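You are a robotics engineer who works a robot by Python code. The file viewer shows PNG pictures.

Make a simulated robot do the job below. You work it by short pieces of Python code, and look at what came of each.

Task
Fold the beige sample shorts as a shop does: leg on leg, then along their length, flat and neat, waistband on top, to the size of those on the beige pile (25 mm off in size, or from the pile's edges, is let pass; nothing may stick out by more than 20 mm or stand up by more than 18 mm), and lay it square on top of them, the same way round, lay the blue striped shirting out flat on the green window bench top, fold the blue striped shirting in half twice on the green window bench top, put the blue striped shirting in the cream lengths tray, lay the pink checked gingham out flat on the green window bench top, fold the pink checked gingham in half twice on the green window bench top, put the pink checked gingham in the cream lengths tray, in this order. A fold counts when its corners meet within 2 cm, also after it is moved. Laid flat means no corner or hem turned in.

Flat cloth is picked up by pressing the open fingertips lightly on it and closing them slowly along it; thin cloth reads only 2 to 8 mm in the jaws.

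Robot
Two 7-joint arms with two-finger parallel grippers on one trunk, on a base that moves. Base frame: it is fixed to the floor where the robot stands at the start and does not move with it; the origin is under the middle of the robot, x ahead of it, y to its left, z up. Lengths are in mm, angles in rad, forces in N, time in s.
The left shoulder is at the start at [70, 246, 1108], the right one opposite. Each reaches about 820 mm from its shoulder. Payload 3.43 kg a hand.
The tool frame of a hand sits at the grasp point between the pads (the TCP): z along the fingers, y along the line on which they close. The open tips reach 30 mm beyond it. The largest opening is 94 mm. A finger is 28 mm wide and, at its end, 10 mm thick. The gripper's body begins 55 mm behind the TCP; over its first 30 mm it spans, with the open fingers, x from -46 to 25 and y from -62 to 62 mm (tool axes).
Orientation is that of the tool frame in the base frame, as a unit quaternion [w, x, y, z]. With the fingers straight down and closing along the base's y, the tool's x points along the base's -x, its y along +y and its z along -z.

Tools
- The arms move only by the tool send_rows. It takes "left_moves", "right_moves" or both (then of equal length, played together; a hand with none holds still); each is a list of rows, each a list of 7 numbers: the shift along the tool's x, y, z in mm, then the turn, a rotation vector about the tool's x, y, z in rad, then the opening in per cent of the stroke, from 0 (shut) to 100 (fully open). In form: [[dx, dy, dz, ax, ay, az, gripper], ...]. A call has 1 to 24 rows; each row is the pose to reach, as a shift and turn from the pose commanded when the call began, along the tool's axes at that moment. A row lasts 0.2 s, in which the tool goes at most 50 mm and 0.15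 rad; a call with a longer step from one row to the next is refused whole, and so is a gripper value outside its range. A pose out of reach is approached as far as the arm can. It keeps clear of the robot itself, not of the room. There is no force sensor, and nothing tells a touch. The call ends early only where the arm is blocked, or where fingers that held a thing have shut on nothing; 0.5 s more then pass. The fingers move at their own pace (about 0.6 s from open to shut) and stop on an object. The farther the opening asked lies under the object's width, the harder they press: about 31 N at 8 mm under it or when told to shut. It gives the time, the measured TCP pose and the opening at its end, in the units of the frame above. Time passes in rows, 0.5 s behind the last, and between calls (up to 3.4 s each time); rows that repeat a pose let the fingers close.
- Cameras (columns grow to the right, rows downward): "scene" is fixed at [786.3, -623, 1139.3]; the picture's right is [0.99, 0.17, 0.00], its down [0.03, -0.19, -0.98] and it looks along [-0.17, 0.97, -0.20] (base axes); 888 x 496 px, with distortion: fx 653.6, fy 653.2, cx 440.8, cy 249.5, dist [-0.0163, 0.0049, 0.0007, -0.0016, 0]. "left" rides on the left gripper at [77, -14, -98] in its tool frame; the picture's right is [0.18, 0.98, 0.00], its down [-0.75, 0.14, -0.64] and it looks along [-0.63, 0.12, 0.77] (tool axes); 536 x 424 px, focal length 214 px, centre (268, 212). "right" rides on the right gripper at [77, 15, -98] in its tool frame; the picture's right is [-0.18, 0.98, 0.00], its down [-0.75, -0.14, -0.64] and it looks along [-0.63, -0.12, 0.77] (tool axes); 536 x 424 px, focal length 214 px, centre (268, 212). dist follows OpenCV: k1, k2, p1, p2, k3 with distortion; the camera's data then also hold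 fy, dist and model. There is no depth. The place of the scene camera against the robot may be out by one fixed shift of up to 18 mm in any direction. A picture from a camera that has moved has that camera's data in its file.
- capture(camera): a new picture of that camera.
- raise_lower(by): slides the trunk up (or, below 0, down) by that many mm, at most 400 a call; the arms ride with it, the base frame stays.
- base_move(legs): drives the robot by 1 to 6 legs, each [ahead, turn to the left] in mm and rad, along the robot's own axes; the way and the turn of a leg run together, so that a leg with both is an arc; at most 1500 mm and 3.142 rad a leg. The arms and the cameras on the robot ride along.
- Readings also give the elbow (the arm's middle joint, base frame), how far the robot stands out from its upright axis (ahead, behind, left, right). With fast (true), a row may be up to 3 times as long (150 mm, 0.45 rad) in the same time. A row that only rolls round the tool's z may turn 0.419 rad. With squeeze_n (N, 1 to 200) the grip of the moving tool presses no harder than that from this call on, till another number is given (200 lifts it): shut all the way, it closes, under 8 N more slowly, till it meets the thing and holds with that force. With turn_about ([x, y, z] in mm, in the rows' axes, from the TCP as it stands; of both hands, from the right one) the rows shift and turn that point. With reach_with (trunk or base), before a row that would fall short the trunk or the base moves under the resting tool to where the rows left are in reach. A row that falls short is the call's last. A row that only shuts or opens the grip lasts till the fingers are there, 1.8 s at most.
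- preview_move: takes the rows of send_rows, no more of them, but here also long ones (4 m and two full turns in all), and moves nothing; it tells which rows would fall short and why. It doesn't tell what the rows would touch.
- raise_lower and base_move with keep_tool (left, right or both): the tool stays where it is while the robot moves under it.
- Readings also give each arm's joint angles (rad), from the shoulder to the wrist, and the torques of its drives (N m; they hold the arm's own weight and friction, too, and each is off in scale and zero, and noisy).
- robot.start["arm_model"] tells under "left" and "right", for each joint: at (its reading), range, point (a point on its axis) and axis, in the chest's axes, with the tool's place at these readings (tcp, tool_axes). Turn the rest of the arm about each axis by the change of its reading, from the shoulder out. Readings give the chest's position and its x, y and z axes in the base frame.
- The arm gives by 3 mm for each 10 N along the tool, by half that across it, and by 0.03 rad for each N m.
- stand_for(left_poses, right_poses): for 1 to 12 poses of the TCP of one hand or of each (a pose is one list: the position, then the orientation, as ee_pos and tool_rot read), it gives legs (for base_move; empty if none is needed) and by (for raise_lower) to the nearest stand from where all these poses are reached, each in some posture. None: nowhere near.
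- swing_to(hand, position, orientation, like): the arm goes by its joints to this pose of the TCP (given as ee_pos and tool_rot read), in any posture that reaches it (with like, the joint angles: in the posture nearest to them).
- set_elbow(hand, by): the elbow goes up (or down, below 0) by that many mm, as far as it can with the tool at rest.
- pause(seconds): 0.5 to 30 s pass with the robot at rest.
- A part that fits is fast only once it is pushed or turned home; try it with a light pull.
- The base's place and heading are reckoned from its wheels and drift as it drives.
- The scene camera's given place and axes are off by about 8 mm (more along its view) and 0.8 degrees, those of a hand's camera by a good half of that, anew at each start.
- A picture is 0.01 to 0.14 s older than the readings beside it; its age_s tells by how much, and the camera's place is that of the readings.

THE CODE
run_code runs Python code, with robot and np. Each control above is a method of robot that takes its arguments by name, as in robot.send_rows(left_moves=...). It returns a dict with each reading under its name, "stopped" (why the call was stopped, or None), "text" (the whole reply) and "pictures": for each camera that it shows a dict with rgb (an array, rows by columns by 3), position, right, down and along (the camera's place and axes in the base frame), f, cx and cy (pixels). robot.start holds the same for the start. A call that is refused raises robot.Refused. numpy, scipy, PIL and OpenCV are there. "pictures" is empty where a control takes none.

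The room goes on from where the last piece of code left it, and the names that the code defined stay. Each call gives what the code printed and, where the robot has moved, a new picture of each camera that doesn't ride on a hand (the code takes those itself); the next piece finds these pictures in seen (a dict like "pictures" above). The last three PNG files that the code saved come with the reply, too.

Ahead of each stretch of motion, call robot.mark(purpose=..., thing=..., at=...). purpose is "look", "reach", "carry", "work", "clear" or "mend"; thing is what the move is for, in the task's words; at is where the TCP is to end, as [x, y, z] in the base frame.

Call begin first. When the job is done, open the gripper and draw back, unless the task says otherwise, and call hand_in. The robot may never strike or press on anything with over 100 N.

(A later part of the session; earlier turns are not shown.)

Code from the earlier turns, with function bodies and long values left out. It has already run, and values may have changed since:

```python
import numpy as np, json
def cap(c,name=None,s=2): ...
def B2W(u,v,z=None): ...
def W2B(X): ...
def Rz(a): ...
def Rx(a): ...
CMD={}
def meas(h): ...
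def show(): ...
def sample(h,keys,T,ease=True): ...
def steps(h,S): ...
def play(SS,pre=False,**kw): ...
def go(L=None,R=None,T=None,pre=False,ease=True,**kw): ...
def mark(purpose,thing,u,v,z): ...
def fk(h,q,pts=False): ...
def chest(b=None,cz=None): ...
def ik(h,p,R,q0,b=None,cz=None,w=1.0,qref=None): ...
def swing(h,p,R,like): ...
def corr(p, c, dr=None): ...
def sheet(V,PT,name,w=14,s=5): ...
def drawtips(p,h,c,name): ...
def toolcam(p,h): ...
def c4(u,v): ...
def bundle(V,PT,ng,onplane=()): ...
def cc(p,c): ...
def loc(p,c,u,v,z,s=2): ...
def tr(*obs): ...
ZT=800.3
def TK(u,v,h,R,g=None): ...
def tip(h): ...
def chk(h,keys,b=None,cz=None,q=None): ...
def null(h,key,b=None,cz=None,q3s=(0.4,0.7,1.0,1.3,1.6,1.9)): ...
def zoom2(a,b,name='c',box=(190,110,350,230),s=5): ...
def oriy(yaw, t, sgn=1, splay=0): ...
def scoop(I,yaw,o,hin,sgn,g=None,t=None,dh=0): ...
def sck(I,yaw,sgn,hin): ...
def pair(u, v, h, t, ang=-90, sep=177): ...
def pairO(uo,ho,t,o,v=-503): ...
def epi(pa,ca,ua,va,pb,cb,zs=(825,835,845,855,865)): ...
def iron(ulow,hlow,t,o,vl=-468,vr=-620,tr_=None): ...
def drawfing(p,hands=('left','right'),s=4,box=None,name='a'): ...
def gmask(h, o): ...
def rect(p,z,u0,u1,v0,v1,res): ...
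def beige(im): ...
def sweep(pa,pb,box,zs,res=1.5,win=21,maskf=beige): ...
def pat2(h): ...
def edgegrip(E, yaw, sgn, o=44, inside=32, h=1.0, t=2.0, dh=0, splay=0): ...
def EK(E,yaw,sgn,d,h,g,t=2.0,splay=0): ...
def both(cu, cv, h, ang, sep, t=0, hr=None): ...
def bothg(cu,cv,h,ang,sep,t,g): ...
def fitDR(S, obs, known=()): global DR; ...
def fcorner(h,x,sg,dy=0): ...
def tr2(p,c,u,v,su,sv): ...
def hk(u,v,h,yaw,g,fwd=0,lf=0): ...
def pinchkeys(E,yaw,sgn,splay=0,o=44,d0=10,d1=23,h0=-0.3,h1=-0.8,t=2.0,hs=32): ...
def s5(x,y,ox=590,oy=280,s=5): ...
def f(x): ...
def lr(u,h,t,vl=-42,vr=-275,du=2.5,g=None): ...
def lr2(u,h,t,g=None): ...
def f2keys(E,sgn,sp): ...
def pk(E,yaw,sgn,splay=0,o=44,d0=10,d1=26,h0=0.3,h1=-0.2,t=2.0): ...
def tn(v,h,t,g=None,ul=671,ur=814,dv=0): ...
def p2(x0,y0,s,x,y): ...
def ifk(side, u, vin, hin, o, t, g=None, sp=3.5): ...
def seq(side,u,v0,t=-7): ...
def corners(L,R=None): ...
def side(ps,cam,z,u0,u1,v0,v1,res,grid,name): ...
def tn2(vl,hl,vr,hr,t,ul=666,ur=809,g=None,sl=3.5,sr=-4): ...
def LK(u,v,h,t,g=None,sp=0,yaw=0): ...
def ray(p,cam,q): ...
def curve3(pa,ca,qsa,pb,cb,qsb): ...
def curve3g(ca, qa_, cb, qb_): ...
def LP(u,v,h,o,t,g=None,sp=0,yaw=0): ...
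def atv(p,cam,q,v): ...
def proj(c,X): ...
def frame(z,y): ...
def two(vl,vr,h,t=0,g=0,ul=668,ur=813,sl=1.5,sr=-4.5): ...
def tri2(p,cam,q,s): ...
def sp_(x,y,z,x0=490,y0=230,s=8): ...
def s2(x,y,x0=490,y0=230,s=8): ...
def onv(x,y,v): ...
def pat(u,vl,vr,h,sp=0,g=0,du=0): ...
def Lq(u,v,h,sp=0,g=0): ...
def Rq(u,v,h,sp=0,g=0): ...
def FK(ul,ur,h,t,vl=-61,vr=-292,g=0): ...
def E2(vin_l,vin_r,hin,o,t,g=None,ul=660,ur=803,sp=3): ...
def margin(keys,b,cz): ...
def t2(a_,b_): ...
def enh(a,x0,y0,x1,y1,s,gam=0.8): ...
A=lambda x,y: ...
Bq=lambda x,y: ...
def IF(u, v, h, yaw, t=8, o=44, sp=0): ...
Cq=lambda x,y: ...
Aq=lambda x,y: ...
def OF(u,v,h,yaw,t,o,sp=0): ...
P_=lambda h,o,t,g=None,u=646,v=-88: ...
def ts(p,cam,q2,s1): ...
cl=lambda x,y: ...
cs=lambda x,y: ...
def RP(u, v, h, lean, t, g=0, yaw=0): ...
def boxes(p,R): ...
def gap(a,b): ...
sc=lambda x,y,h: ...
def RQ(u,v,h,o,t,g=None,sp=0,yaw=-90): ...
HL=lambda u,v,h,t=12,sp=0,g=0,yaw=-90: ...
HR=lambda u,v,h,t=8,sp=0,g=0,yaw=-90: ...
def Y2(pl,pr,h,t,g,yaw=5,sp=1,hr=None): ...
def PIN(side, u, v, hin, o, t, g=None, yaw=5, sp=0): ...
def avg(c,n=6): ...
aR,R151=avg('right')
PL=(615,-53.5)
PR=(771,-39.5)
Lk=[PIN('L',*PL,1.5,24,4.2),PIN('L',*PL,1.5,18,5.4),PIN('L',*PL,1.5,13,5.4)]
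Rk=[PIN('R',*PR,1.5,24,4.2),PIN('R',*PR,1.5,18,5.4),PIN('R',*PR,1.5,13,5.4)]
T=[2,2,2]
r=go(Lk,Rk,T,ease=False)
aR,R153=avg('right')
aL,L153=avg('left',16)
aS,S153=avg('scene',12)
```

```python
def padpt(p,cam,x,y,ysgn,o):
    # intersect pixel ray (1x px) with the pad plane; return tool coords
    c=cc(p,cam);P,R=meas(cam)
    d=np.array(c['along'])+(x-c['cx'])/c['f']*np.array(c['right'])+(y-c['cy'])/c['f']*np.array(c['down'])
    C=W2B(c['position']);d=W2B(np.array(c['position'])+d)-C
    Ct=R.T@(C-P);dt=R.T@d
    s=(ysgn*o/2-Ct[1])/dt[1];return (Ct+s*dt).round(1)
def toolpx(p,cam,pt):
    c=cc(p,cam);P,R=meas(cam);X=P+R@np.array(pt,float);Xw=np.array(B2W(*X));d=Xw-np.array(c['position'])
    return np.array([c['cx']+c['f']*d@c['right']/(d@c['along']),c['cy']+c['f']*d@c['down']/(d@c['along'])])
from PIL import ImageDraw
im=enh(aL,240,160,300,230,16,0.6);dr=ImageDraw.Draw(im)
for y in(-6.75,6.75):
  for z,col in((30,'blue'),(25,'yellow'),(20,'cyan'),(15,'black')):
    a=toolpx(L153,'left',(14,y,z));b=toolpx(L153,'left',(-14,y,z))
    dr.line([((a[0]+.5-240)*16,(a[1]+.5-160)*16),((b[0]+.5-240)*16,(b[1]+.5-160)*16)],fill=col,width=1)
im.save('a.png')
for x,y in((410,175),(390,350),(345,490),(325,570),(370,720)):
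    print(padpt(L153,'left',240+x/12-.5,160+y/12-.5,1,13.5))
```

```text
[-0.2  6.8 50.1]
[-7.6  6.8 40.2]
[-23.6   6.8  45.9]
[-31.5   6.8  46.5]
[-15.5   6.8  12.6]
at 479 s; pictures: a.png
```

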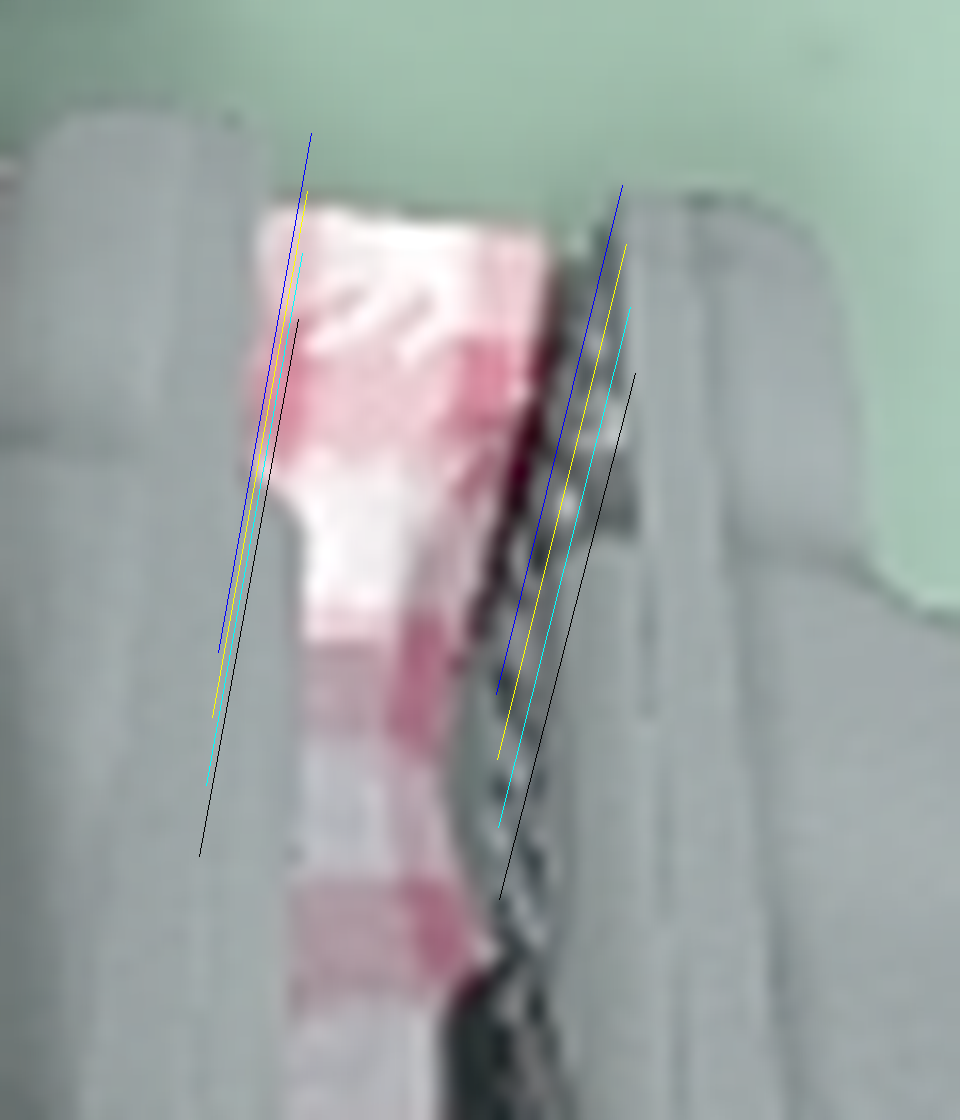

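```python
Lk=[PIN('L',*PL,1.0,4,5.4,g=0),PIN('L',*PL,1.0,4,5.4,g=0)]
Rk=[PIN('R',*PR,1.3,3,5.4,g=0),PIN('R',*PR,1.3,3,5.4,g=0)]
T=[2,2]
r=go(Lk,Rk,T,pre=True,ease=False);print('short' in r['text'])
r=go(Lk,Rk,T,ease=False);print(r['stopped'],tip('left'),tip('right'))
aL,L154=avg('left',10);aS,S154=avg('scene');aR,R154=avg('right')
enh(aL,210,140,320,220,11,0.65).save('a.png');enh(aS,380,320,540,405,8).save('b.png');enh(aR,220,130,330,220,10,0.65).save('c.png')
```

```text
rows 4 {'left': [2.24, 0.0], 'right': [2.493, 0.0]}
every row is in reach
False
rows 4 {'left': [2.24, 0.0], 'right': [2.493, 0.0]}
t 480.8 stopped None base [ 301.1 -192.6    4.7] chest z 1102.8
left [614.1 -48.7 833.3] err [-0.4  0.1  2.3] rot err [-0.3  0.2  0.3] open 7.8 q [1.37, 0.95, 1.47, 2.38, -1.33, -1.65, 1.96] elbow [ 520.  290. 1062.]
right [770.2 -34.3 831.8] err [-0.4  0.9  0.5] rot err [-0.2  0.  -0.1] open 2.4 q [1.69, -0.24, 1.13, 1.06, -0.8, -1.58, -1.45] elbow [ 657. -315. 1122.]
None [614.3 -51.6   3.1] [770.4 -37.2   1.6]
at 481 s; pictures: scene, a.png, b.png, c.png
```

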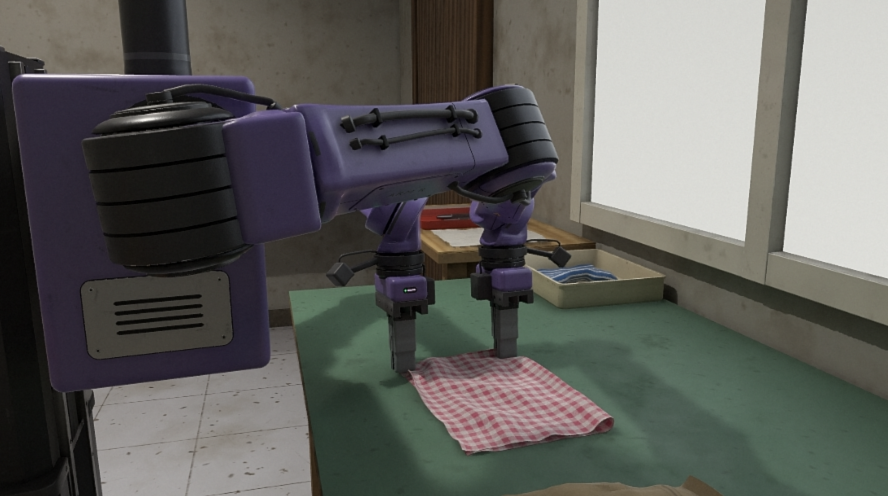

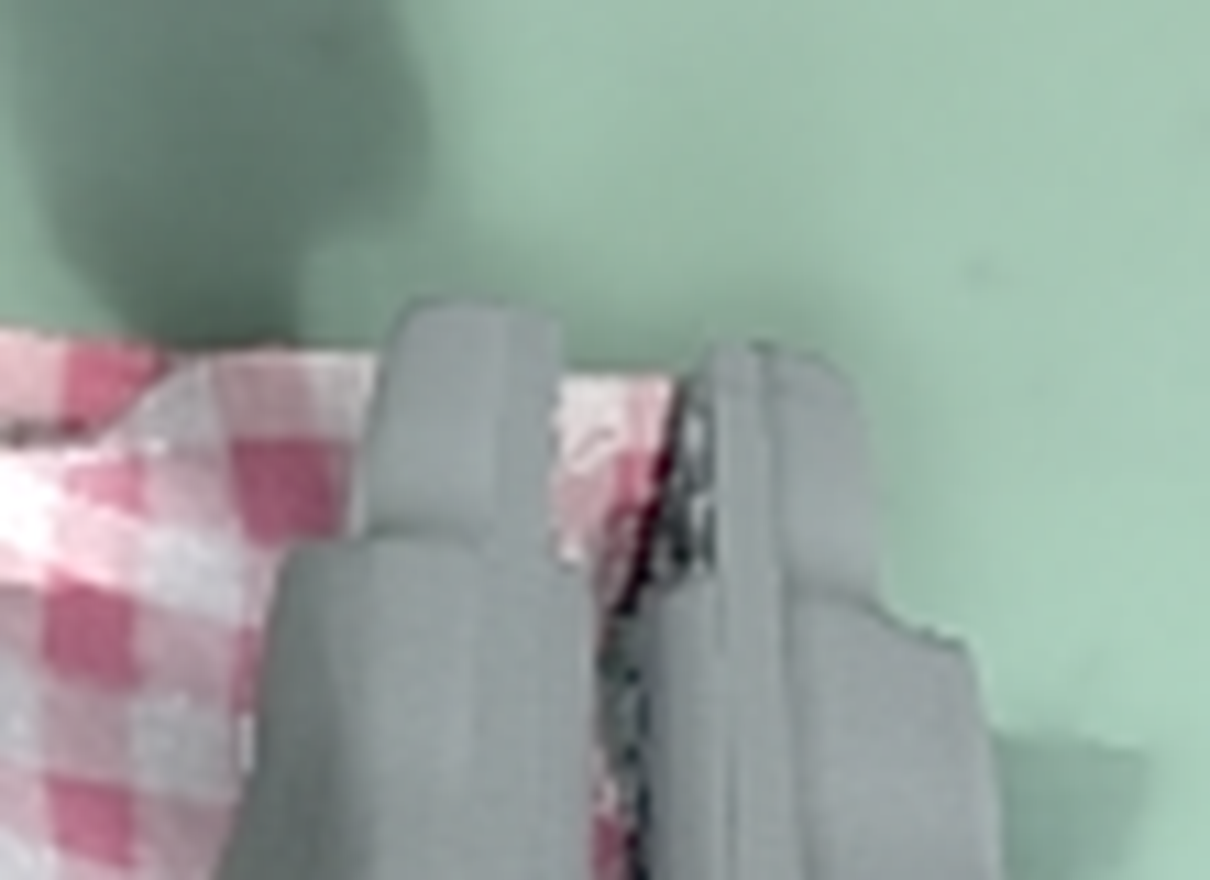

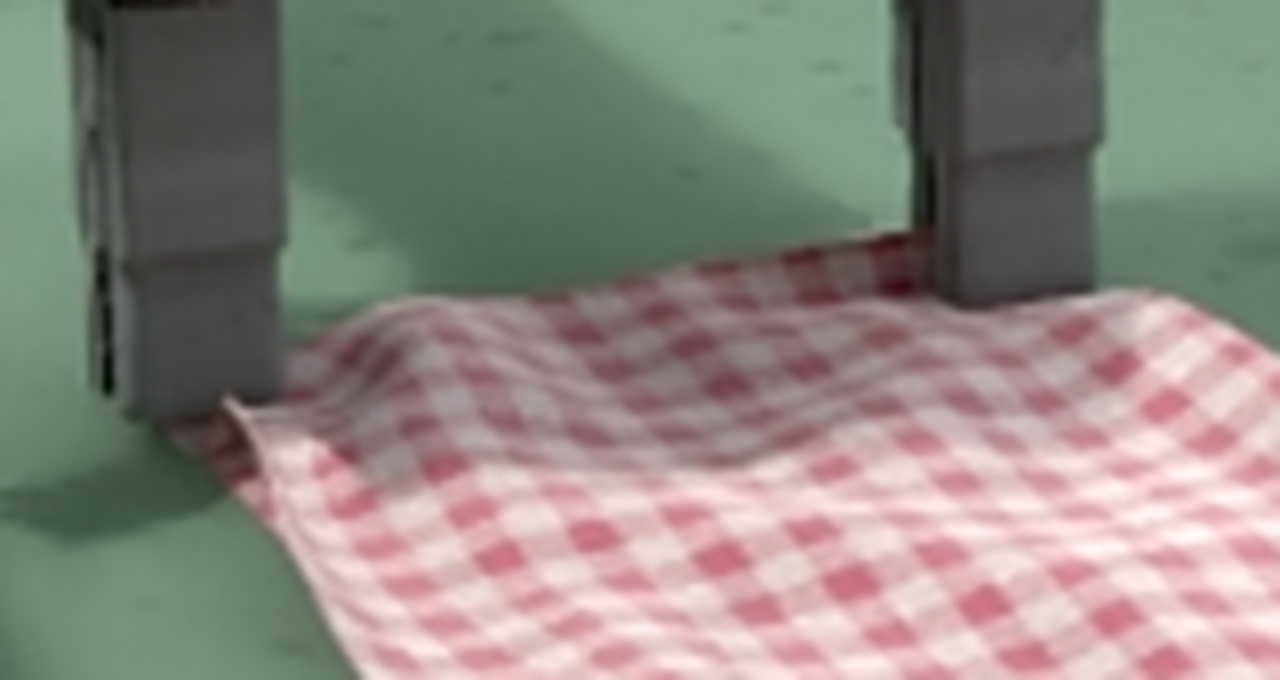

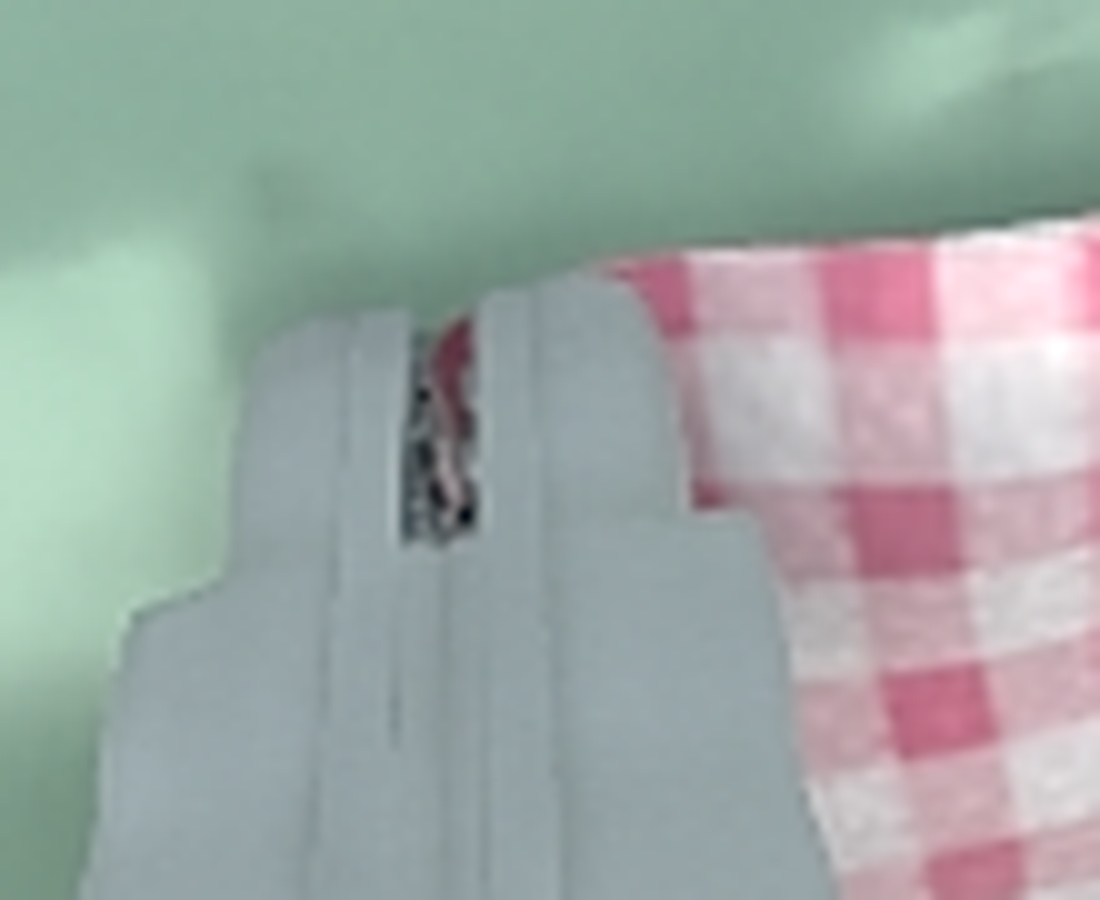

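```python
RH=lambda u,v,h,t,sp,g=0,yaw=5:TK(u,v,h,oriy(yaw,t,-1,-sp),g)
Lk=[PIN('L',*PL,1.8,30,3.3),PIN('L',620,-52,12,34,3.3),PIN('L',628,-52,24,36,3.3)]
Rk=[PIN('R',*PR,1.4,3,5.4,g=0),RH(771,-39,6,-1,4),RH(771.5,-41,16,5,10)]
T=[3,2,3]
r=go(Lk,Rk,T,pre=True);print('short' in r['text'],gap(Lk[-1],Rk[-1]))
mark('mend','pink checked gingham',628,-34,ZT+54)
r=go(Lk,Rk,T);print(r['stopped'],tip('left'),tip('right'))
aL,L155=avg('left',10);aS,S155=avg('scene');aR,R155=avg('right')
enh(aL,170,130,340,280,7,0.7).save('a.png');enh(aS,380,310,540,405,8).save('b.png');cap('right','c')
```

```text
rows 8 {'left': [6.963, 0.016], 'right': [4.377, 0.065]}
every row is in reach
False 64
rows 8 {'left': [6.963, 0.016], 'right': [4.377, 0.065]}
t 483.0 stopped None base [ 301.1 -192.5    4.7] chest z 1102.8
left [627.  -31.9 853.2] err [ 0.7  0.5 -0. ] rot err [ 0.   0.2 -0. ] open 37.0 q [1.46, 0.97, 1.47, 2.37, -1.22, -1.71, 1.93] elbow [ 517.  294. 1078.]
right [777.5 -42.4 845.5] err [ 0.6  0.7 -0.2] rot err [-0.2  0.  -0.1] open 2.4 q [1.64, -0.11, 1.24, 1.05, -0.68, -1.57, -1.61] elbow [ 671. -349. 1112.]
None [627.1 -33.6  22.9] [772.1 -40.4  15.8]
at 483 s; pictures: scene, a.png, b.png, c.png
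```

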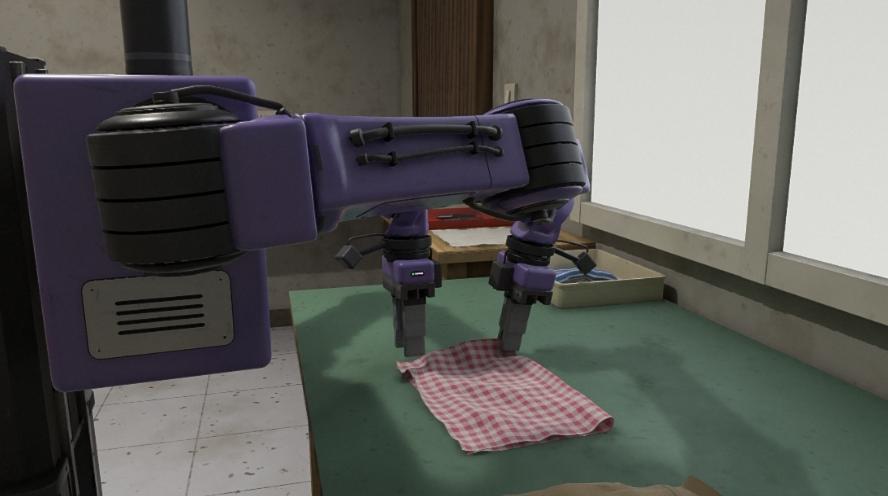

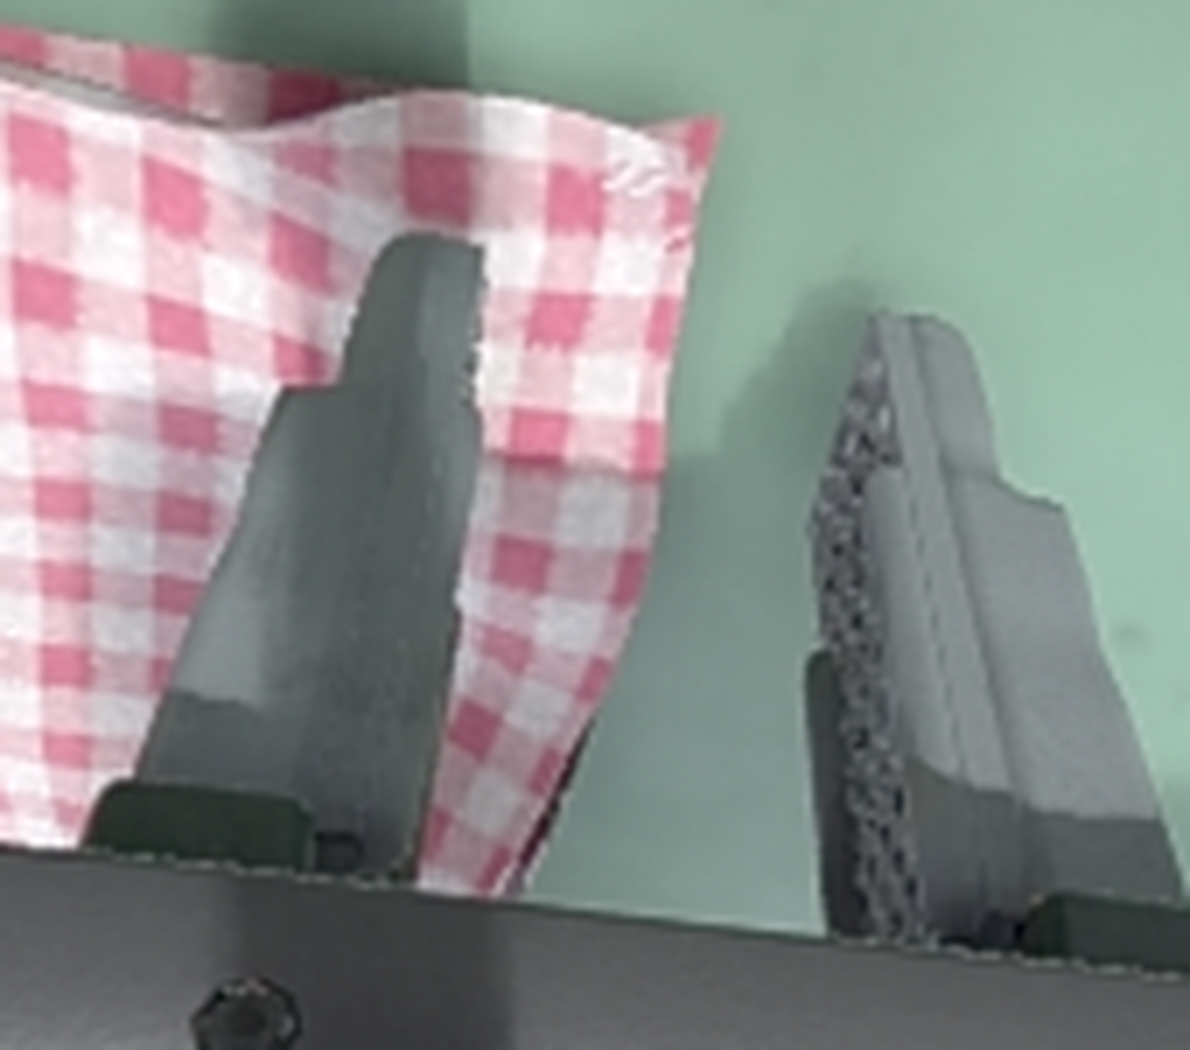

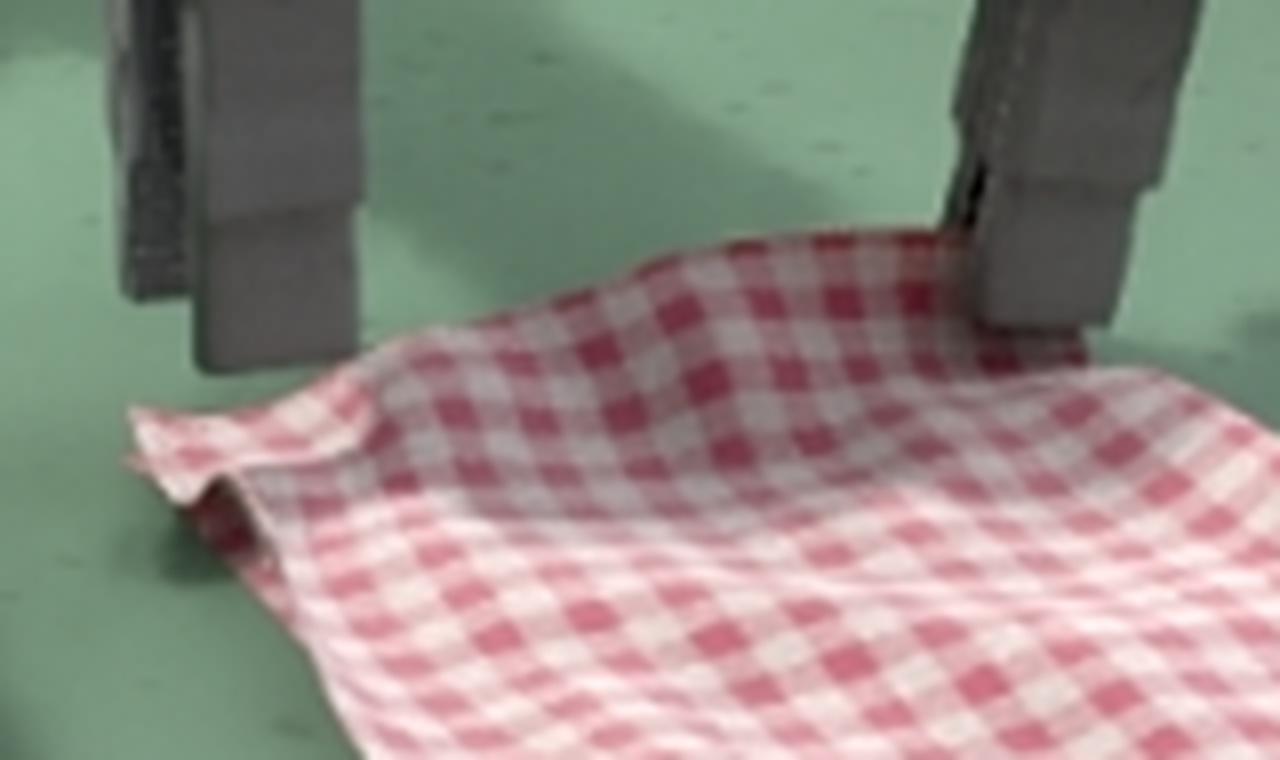

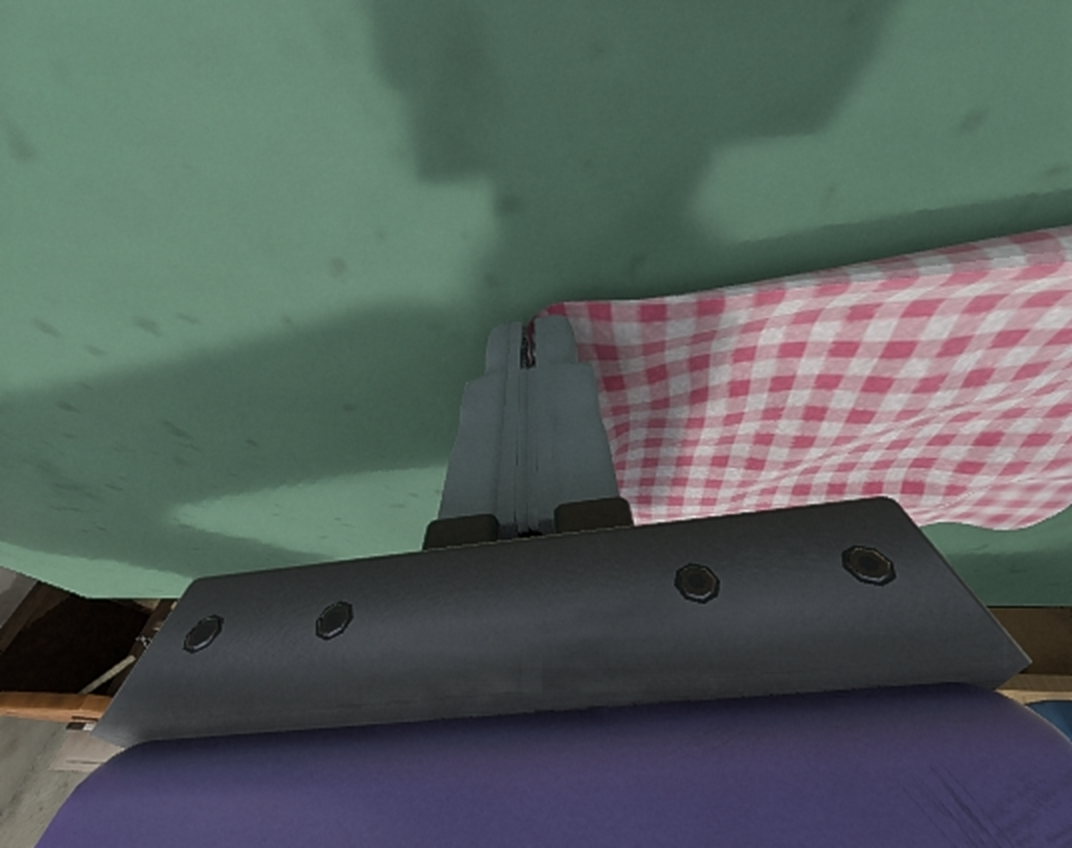

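```python
La=[(722,118),(690,210),(678,320),(663,445),(645,570),(612,680),(566,770),(520,860)]
Sb=[(122,459),(190,412),(260,402),(338,368),(420,335),(495,314),(572,290),(660,258)]
for a,b in zip(La,Sb):
    q=p2(170,130,7,*a);print(ts(L155,'left',q,(380+b[0]/8-.5,310+b[1]/8-.5)))
print('NL',loc(L155,'left',*p2(170,130,7,722,118),ZT+1),'FL',ts(L155,'left',p2(170,130,7,685,168),(380+132/8-.5,310+408/8-.5)))
enh(aL,235,135,295,265,9,0.6).save('a.png')
```

```text
(array([604.7, -35.1,   2.6]), [0.4, 0.4])
(array([614.9, -36. ,   9.5]), [1.9, 1.9])
(array([628.2, -33.6,   9. ]), [1.9, 1.9])
(array([642.9, -31.2,  12.7]), [2.4, 2.4])
(array([658.8, -28.9,  16.3]), [2.5, 2.5])
(array([673.7, -28.8,  19.4]), [1.6, 1.6])
(array([687.6, -31.2,  23.2]), [1.8, 1.8])
(array([703. , -33.5,  27.7]), [2.8, 2.8])
NL [605.8 -35.1 801.3] FL (array([606.3, -38.1,  13.2]), [0.5, 0.5])
at 483 s; pictures: a.png
```

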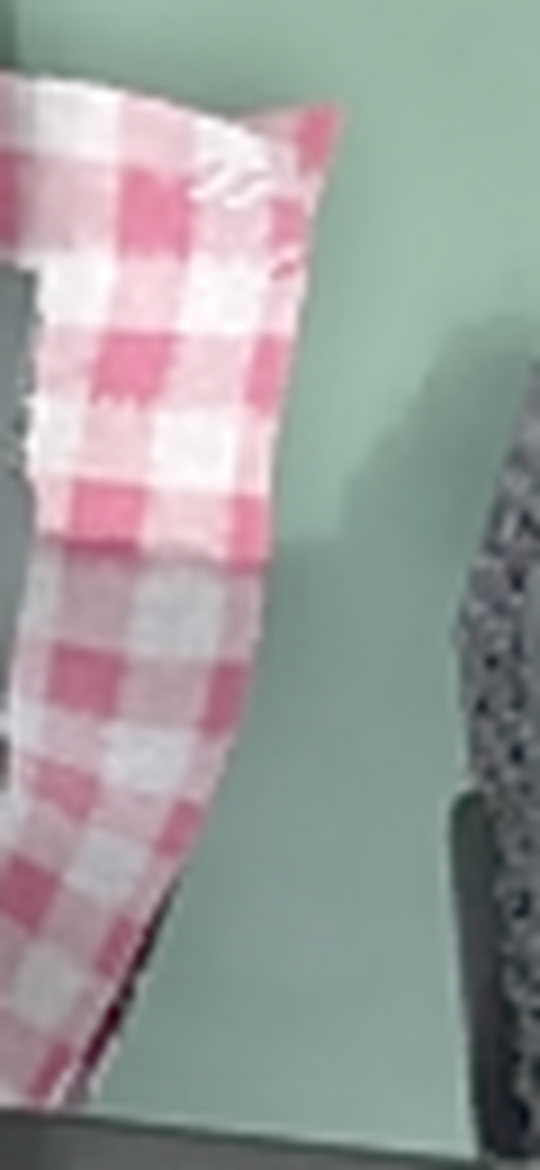

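```python
Lk=[PIN('L',660,-48.5,24,34,3.5),PIN('L',668,-47.5,12,32,4),PIN('L',666,-47.7,2.2,27,5),PIN('L',655,-49,2.2,18,6),PIN('L',643,-50.5,2.1,13,6)]
T=[2,2,2,3,3]
Rn=(CMD['right'][0],CMD['right'][1],0)
print([gap(k,Rn) for k in Lk])
r=go(Lk,None,T,pre=True);print('short' in r['text'])
mark('mend','pink checked gingham',643,-44,ZT+32)
r=go(Lk,None,T);print(r['stopped'],tip('left'),tip('right'))
aL,L156=avg('left',10);aS,S156=avg('scene');aR,R156=avg('right')
enh(aL,200,115,340,245,8,0.7).save('a.png');enh(aS,380,310,540,405,8).save('b.png')
```

```text
[32, 24, 26, 37, 49]
rows 12 {'left': [16.895, 0.009]}
every row is in reach
False
rows 12 {'left': [16.895, 0.009]}
t 485.8 stopped None base [ 301.1 -192.6    4.7] chest z 1103.2
left [643.1 -40.3 831.7] err [0.9 0.6 0.1] rot err [ 0.1  0.1 -0.1] open 12.4 q [1.36, 0.94, 1.5, 2.3, -1.31, -1.64, 1.86] elbow [ 521.  290. 1061.]
right [777.3 -42.5 845.5] err [ 0.4  0.6 -0.2] rot err [-0.2  0.  -0.1] open 2.4 q [1.64, -0.11, 1.24, 1.05, -0.68, -1.57, -1.61] elbow [ 671. -349. 1112.]
None [643.3 -43.4   1.6] [771.9 -40.5  15.8]
at 486 s; pictures: scene, a.png, b.png
```

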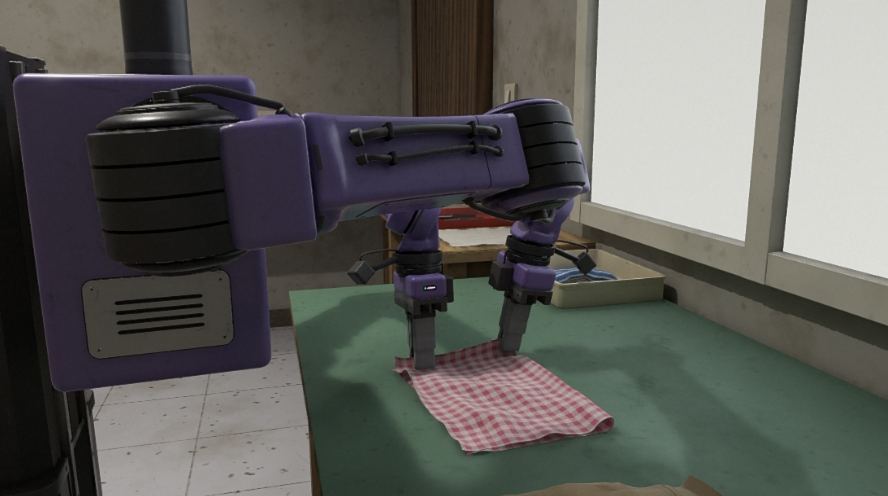

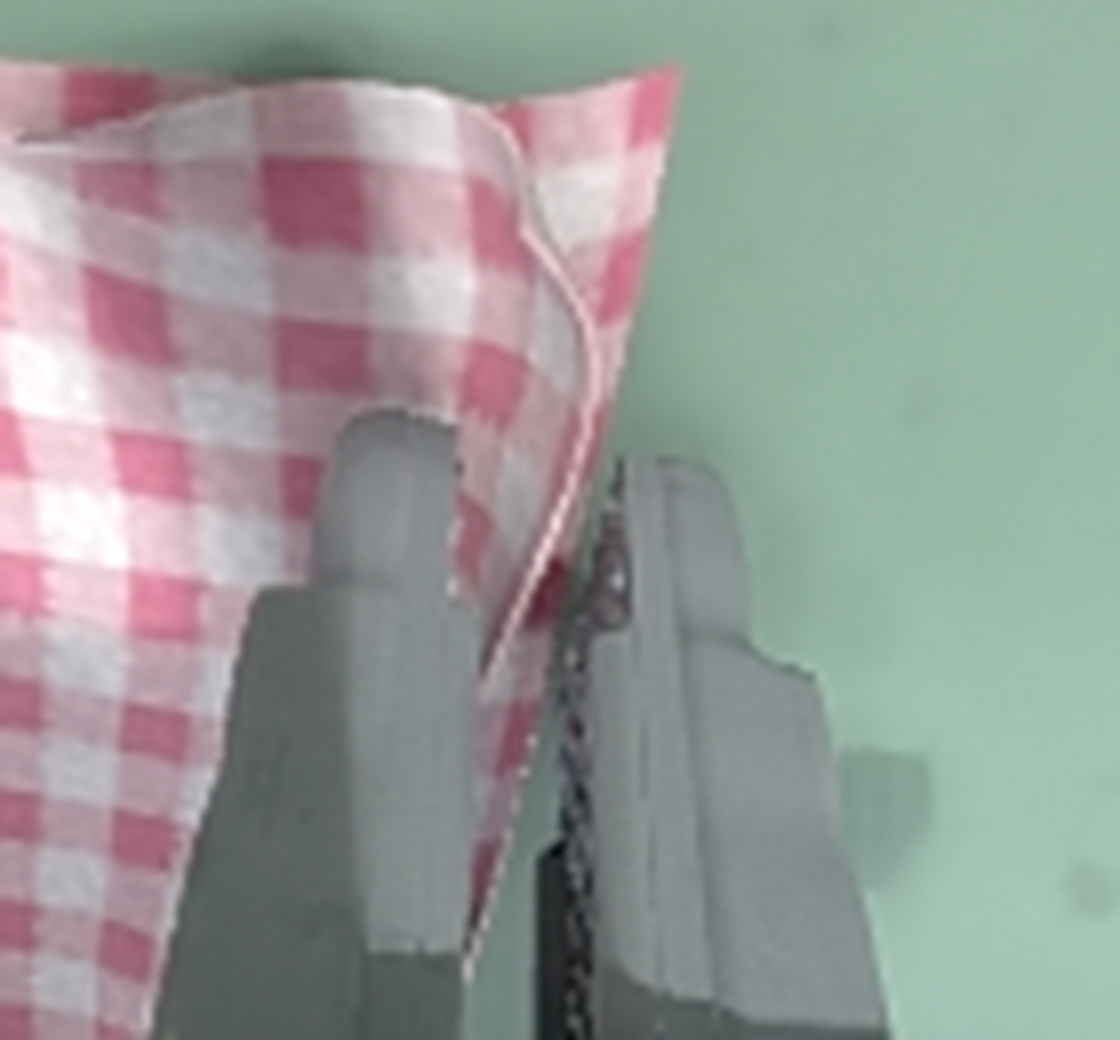

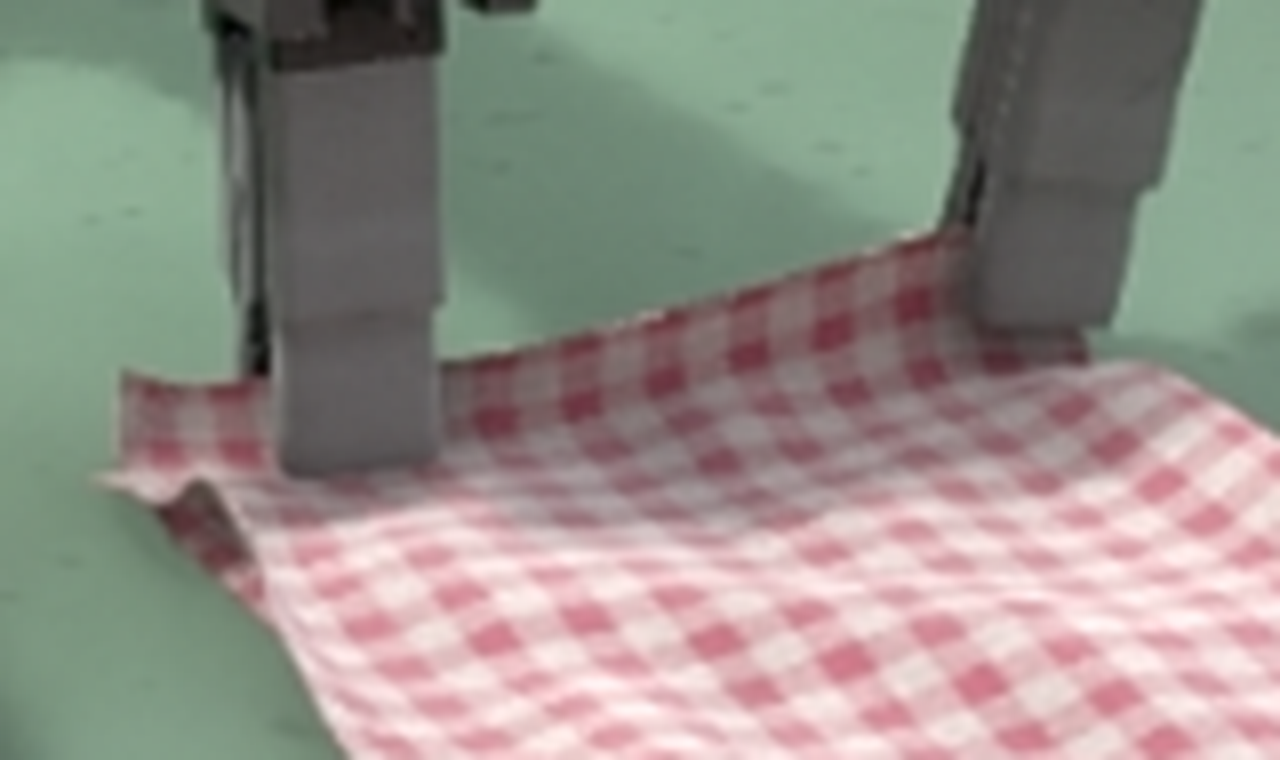

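```python
print('NL',ts(L156,'left',p2(200,115,8,683,63),(380+92/8-.5,310+480/8-.5)),loc(L156,'left',*p2(200,115,8,683,63),ZT+1))
print('FL',ts(L156,'left',p2(200,115,8,522,232),(380+124/8-.5,310+368/8-.5)))
for a in [(655,230),(620,375),(590,480),(560,600),(530,750),(495,880)]:
    print(a,[loc(L156,'left',*p2(200,115,8,*a),ZT+h)[:2] for h in(1,6,12)])
aL,L156=avg('left',16)
enh(aL,245,150,300,250,12,0.6).save('a.png');cap('left','b');cap('right','c')
```

```text
NL (array([597. , -43.7,   2.4]), [0.4, 0.4]) [597.  -43.7 801.3]
FL (array([602.5, -51.5,  25.9]), [0.3, 0.3])
(655, 230) [array([609.6, -41.8]), array([607.7, -42.1]), array([605.4, -42.5])]
(620, 375) [array([622.2, -40.8]), array([619.8, -41.1]), array([617. , -41.6])]
(590, 480) [array([632.4, -40.3]), array([629.7, -40.7]), array([626.4, -41.2])]
(560, 600) [array([645.2, -39.4]), array([641.9, -39.9]), array([638. , -40.4])]
(530, 750) [array([662.9, -37.5]), array([659., -38.]), array([654.3, -38.6])]
(495, 880) [array([680.9, -36.4]), array([676.3, -37. ]), array([670.8, -37.6])]
at 486 s; pictures: a.png, b.png, c.png
```

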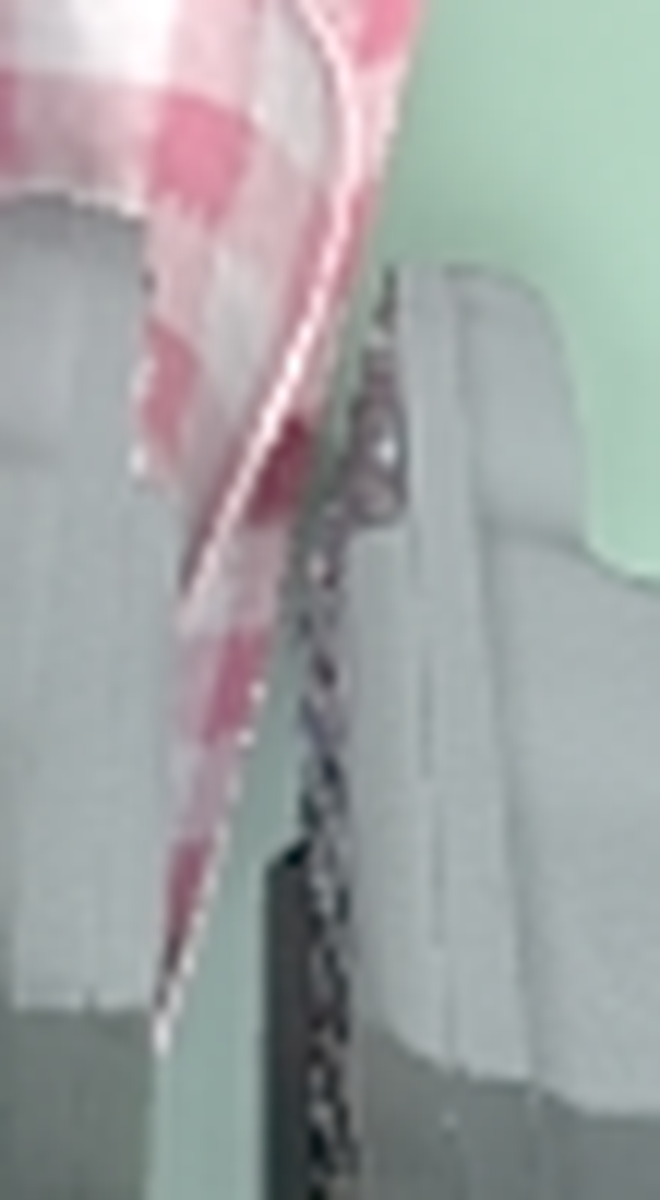

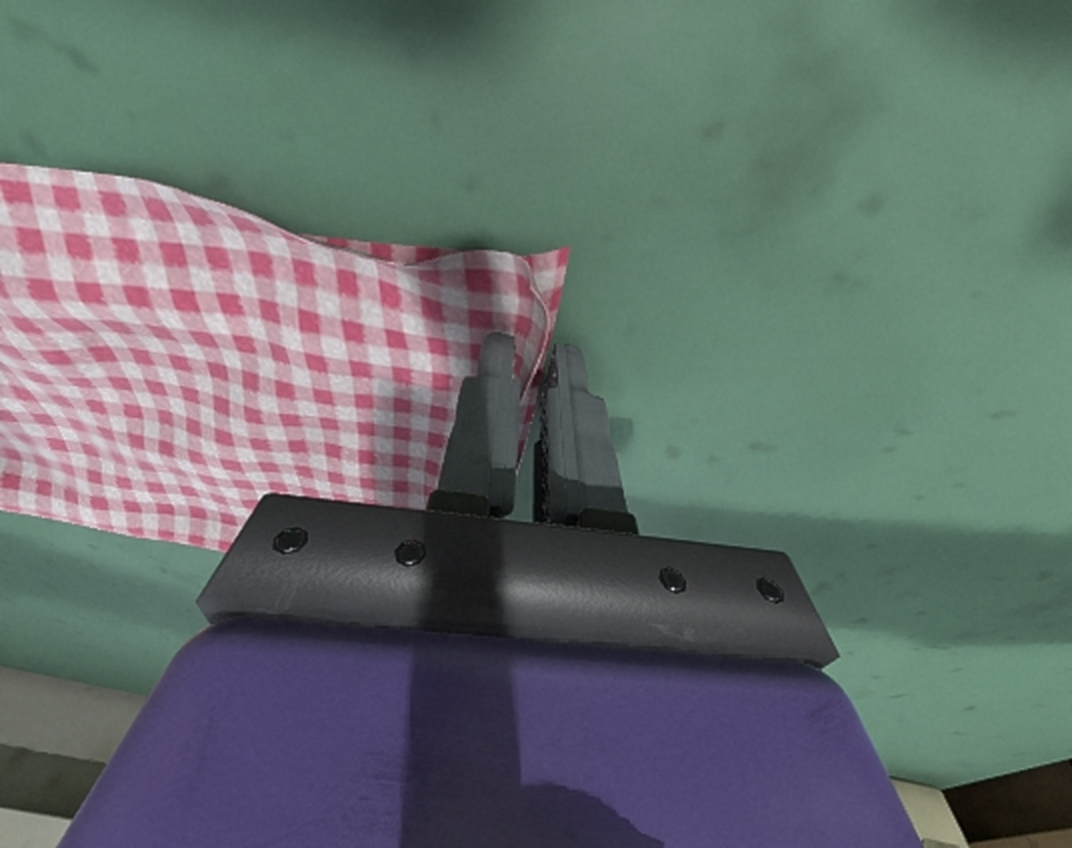

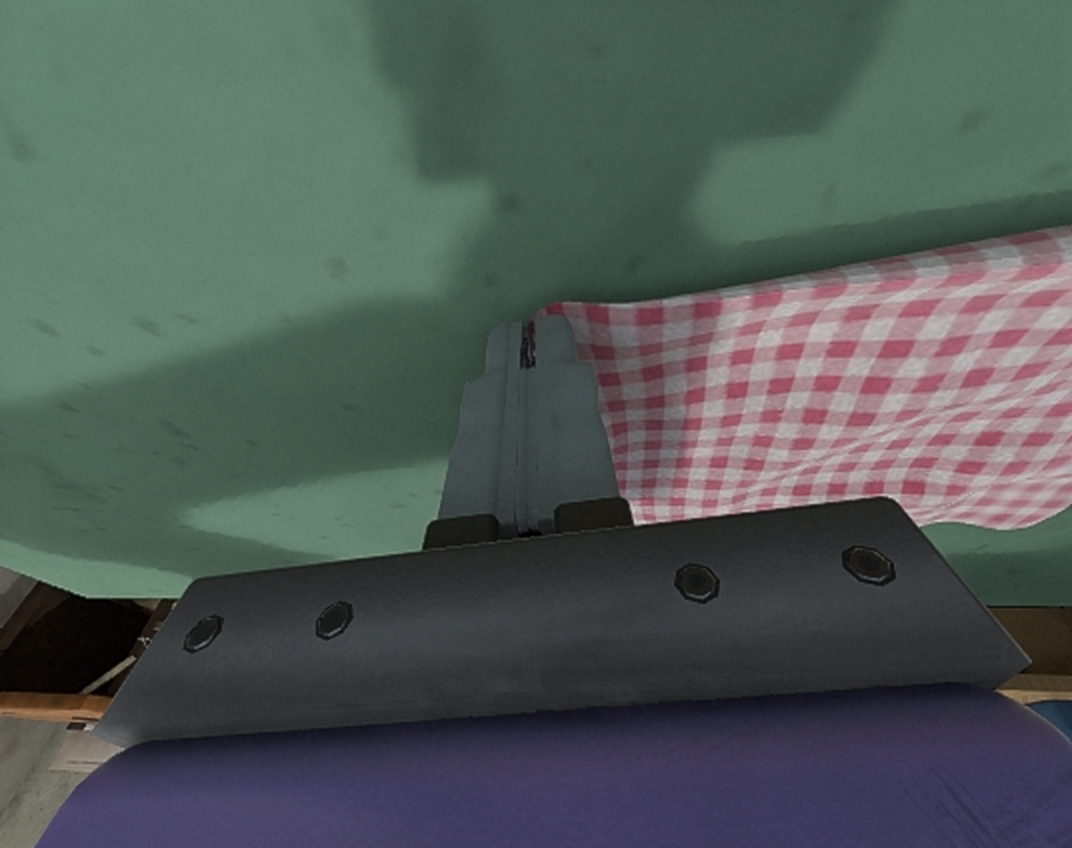

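```python
pts=[(0,p2(200,115,8,683,63)),(7.6,p2(200,115,8,668,145)),(15.2,p2(200,115,8,648,235)),(22.8,p2(200,115,8,630,320)),(45.6,p2(245,150,12,308,420)),(53.2,p2(245,150,12,293,520)),(60.8,p2(245,150,12,270,630)),(68.4,p2(245,150,12,247,742)),(76,p2(245,150,12,215,845))]
for s,q in pts:
    print(s,[tuple(loc(L156,'left',*q,ZT+h)[:2]) for h in(2,6,10,14)])
enh(aL,255,110,305,250,10,0.7).save('a.png')
```

```text
0 [(np.float64(596.7), np.float64(-43.7)), (np.float64(595.6), np.float64(-43.9)), (np.float64(594.4), np.float64(-44.1)), (np.float64(593.3), np.float64(-44.3))]
7.6 [(np.float64(602.7), np.float64(-42.9)), (np.float64(601.4), np.float64(-43.1)), (np.float64(600.1), np.float64(-43.4)), (np.float64(598.7), np.float64(-43.6))]
15.2 [(np.float64(609.8), np.float64(-42.2)), (np.float64(608.2), np.float64(-42.5)), (np.float64(606.7), np.float64(-42.7)), (np.float64(605.2), np.float64(-43.0))]
22.8 [(np.float64(616.9), np.float64(-41.5)), (np.float64(615.2), np.float64(-41.8)), (np.float64(613.4), np.float64(-42.0)), (np.float64(611.6), np.float64(-42.3))]
45.6 [(np.float64(640.3), np.float64(-40.2)), (np.float64(637.8), np.float64(-40.6)), (np.float64(635.4), np.float64(-40.9)), (np.float64(632.9), np.float64(-41.2))]
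53.2 [(np.float64(647.5), np.float64(-39.1)), (np.float64(644.8), np.float64(-39.5)), (np.float64(642.1), np.float64(-39.8)), (np.float64(639.4), np.float64(-40.2))]
60.8 [(np.float64(656.0), np.float64(-38.3)), (np.float64(653.1), np.float64(-38.6)), (np.float64(650.1), np.float64(-39.0)), (np.float64(647.2), np.float64(-39.4))]
68.4 [(np.float64(665.3), np.float64(-37.3)), (np.float64(662.1), np.float64(-37.7)), (np.float64(658.9), np.float64(-38.1)), (np.float64(655.6), np.float64(-38.5))]
76 [(np.float64(674.8), np.float64(-37.0)), (np.float64(671.2), np.float64(-37.4)), (np.float64(667.7), np.float64(-37.8)), (np.float64(664.2), np.float64(-38.2))]
at 486 s; pictures: a.png
```

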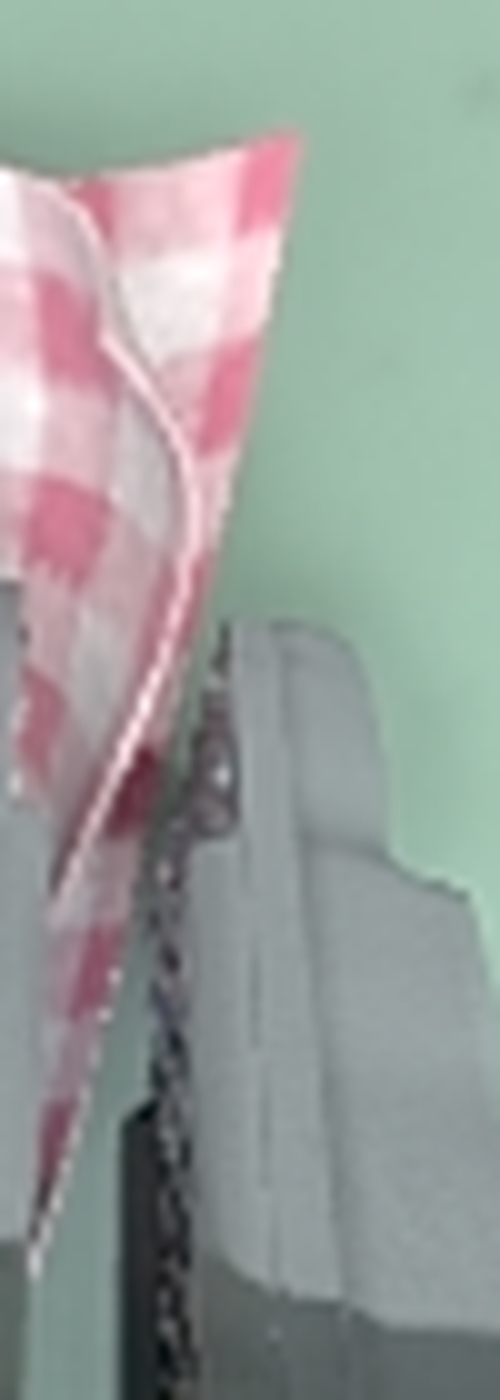

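```python
def SH(u,v,h,o,t,g=None,yaw=5,sp=0):
    # left hand: outer (+v) pad's foot at (u,v,h); t>0 leans the hand toward +v
    y=Rz(yaw)@Rx(-t)@np.array([0,1.,0]);m=np.array([u,v,h])-o/2*y
    return TK(*m,oriy(yaw,-t,1,sp),o if g is None else g)
Lk=[PIN('L',643,-49,6,24,8),PIN('L',652,-47,24,36,20),SH(680,-14,12,40,37),SH(698,-13,8.5,40,45)]
Rk=[RH(771.5,-41,16,5,10),RH(771,-42,18,5,10),RH(770.5,-43.5,21,5,10),RH(770,-45,24,5,10)]
T=[2,3,3,2]
print([gap(a,b) for a,b in zip(Lk,Rk)],steps('left',sample('left',Lk,T)))
r=go(Lk,Rk,T,pre=True);print('short' in r['text'])
chk('left',Lk+[SH(700,-47,8,34,45),SH(612,-56,8,30,45),SH(612,-56,8,3,45)])
```

```text
[49, 44, 30, 26] (np.float64(11.806167715007847), 0.10668732217484779)
rows 10 {'left': [11.806, 0.107], 'right': [1.87, 0.0]}
every row is in reach
False
left [642. -33. 834.] q [ 1.35  1.    1.51  2.32 -1.32 -1.6   1.81] err 0.0 elbow [ 508.  300. 1062.]
left [650. -20. 846.] q [ 1.29  1.18  1.59  2.33 -1.28 -1.36  1.52] err 0.0 elbow [ 463.  325. 1066.]
left [680. -12. 848.] q [ 1.18  1.27  1.66  2.2  -1.09 -1.07  1.05] err 0.0 elbow [ 435.  334. 1062.]
left [697.  -6. 844.] q [ 1.1   1.27  1.7   2.1  -0.92 -0.98  0.79] err 0.0 elbow [ 432.  334. 1055.]
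left [699. -38. 842.] q [ 1.11  1.19  1.68  2.11 -1.02 -0.94  0.89] err 0.0 elbow [ 452.  325. 1046.]
left [611. -45. 840.] q [ 1.05  1.39  1.62  2.41 -1.22 -0.81  0.97] err 0.0 elbow [ 399.  343. 1064.]
left [610. -36. 831.] q [ 1.03  1.41  1.61  2.39 -1.2  -0.79  0.9 ] err 0.0 elbow [ 393.  344. 1065.]
at 486 s; pictures: scene
```

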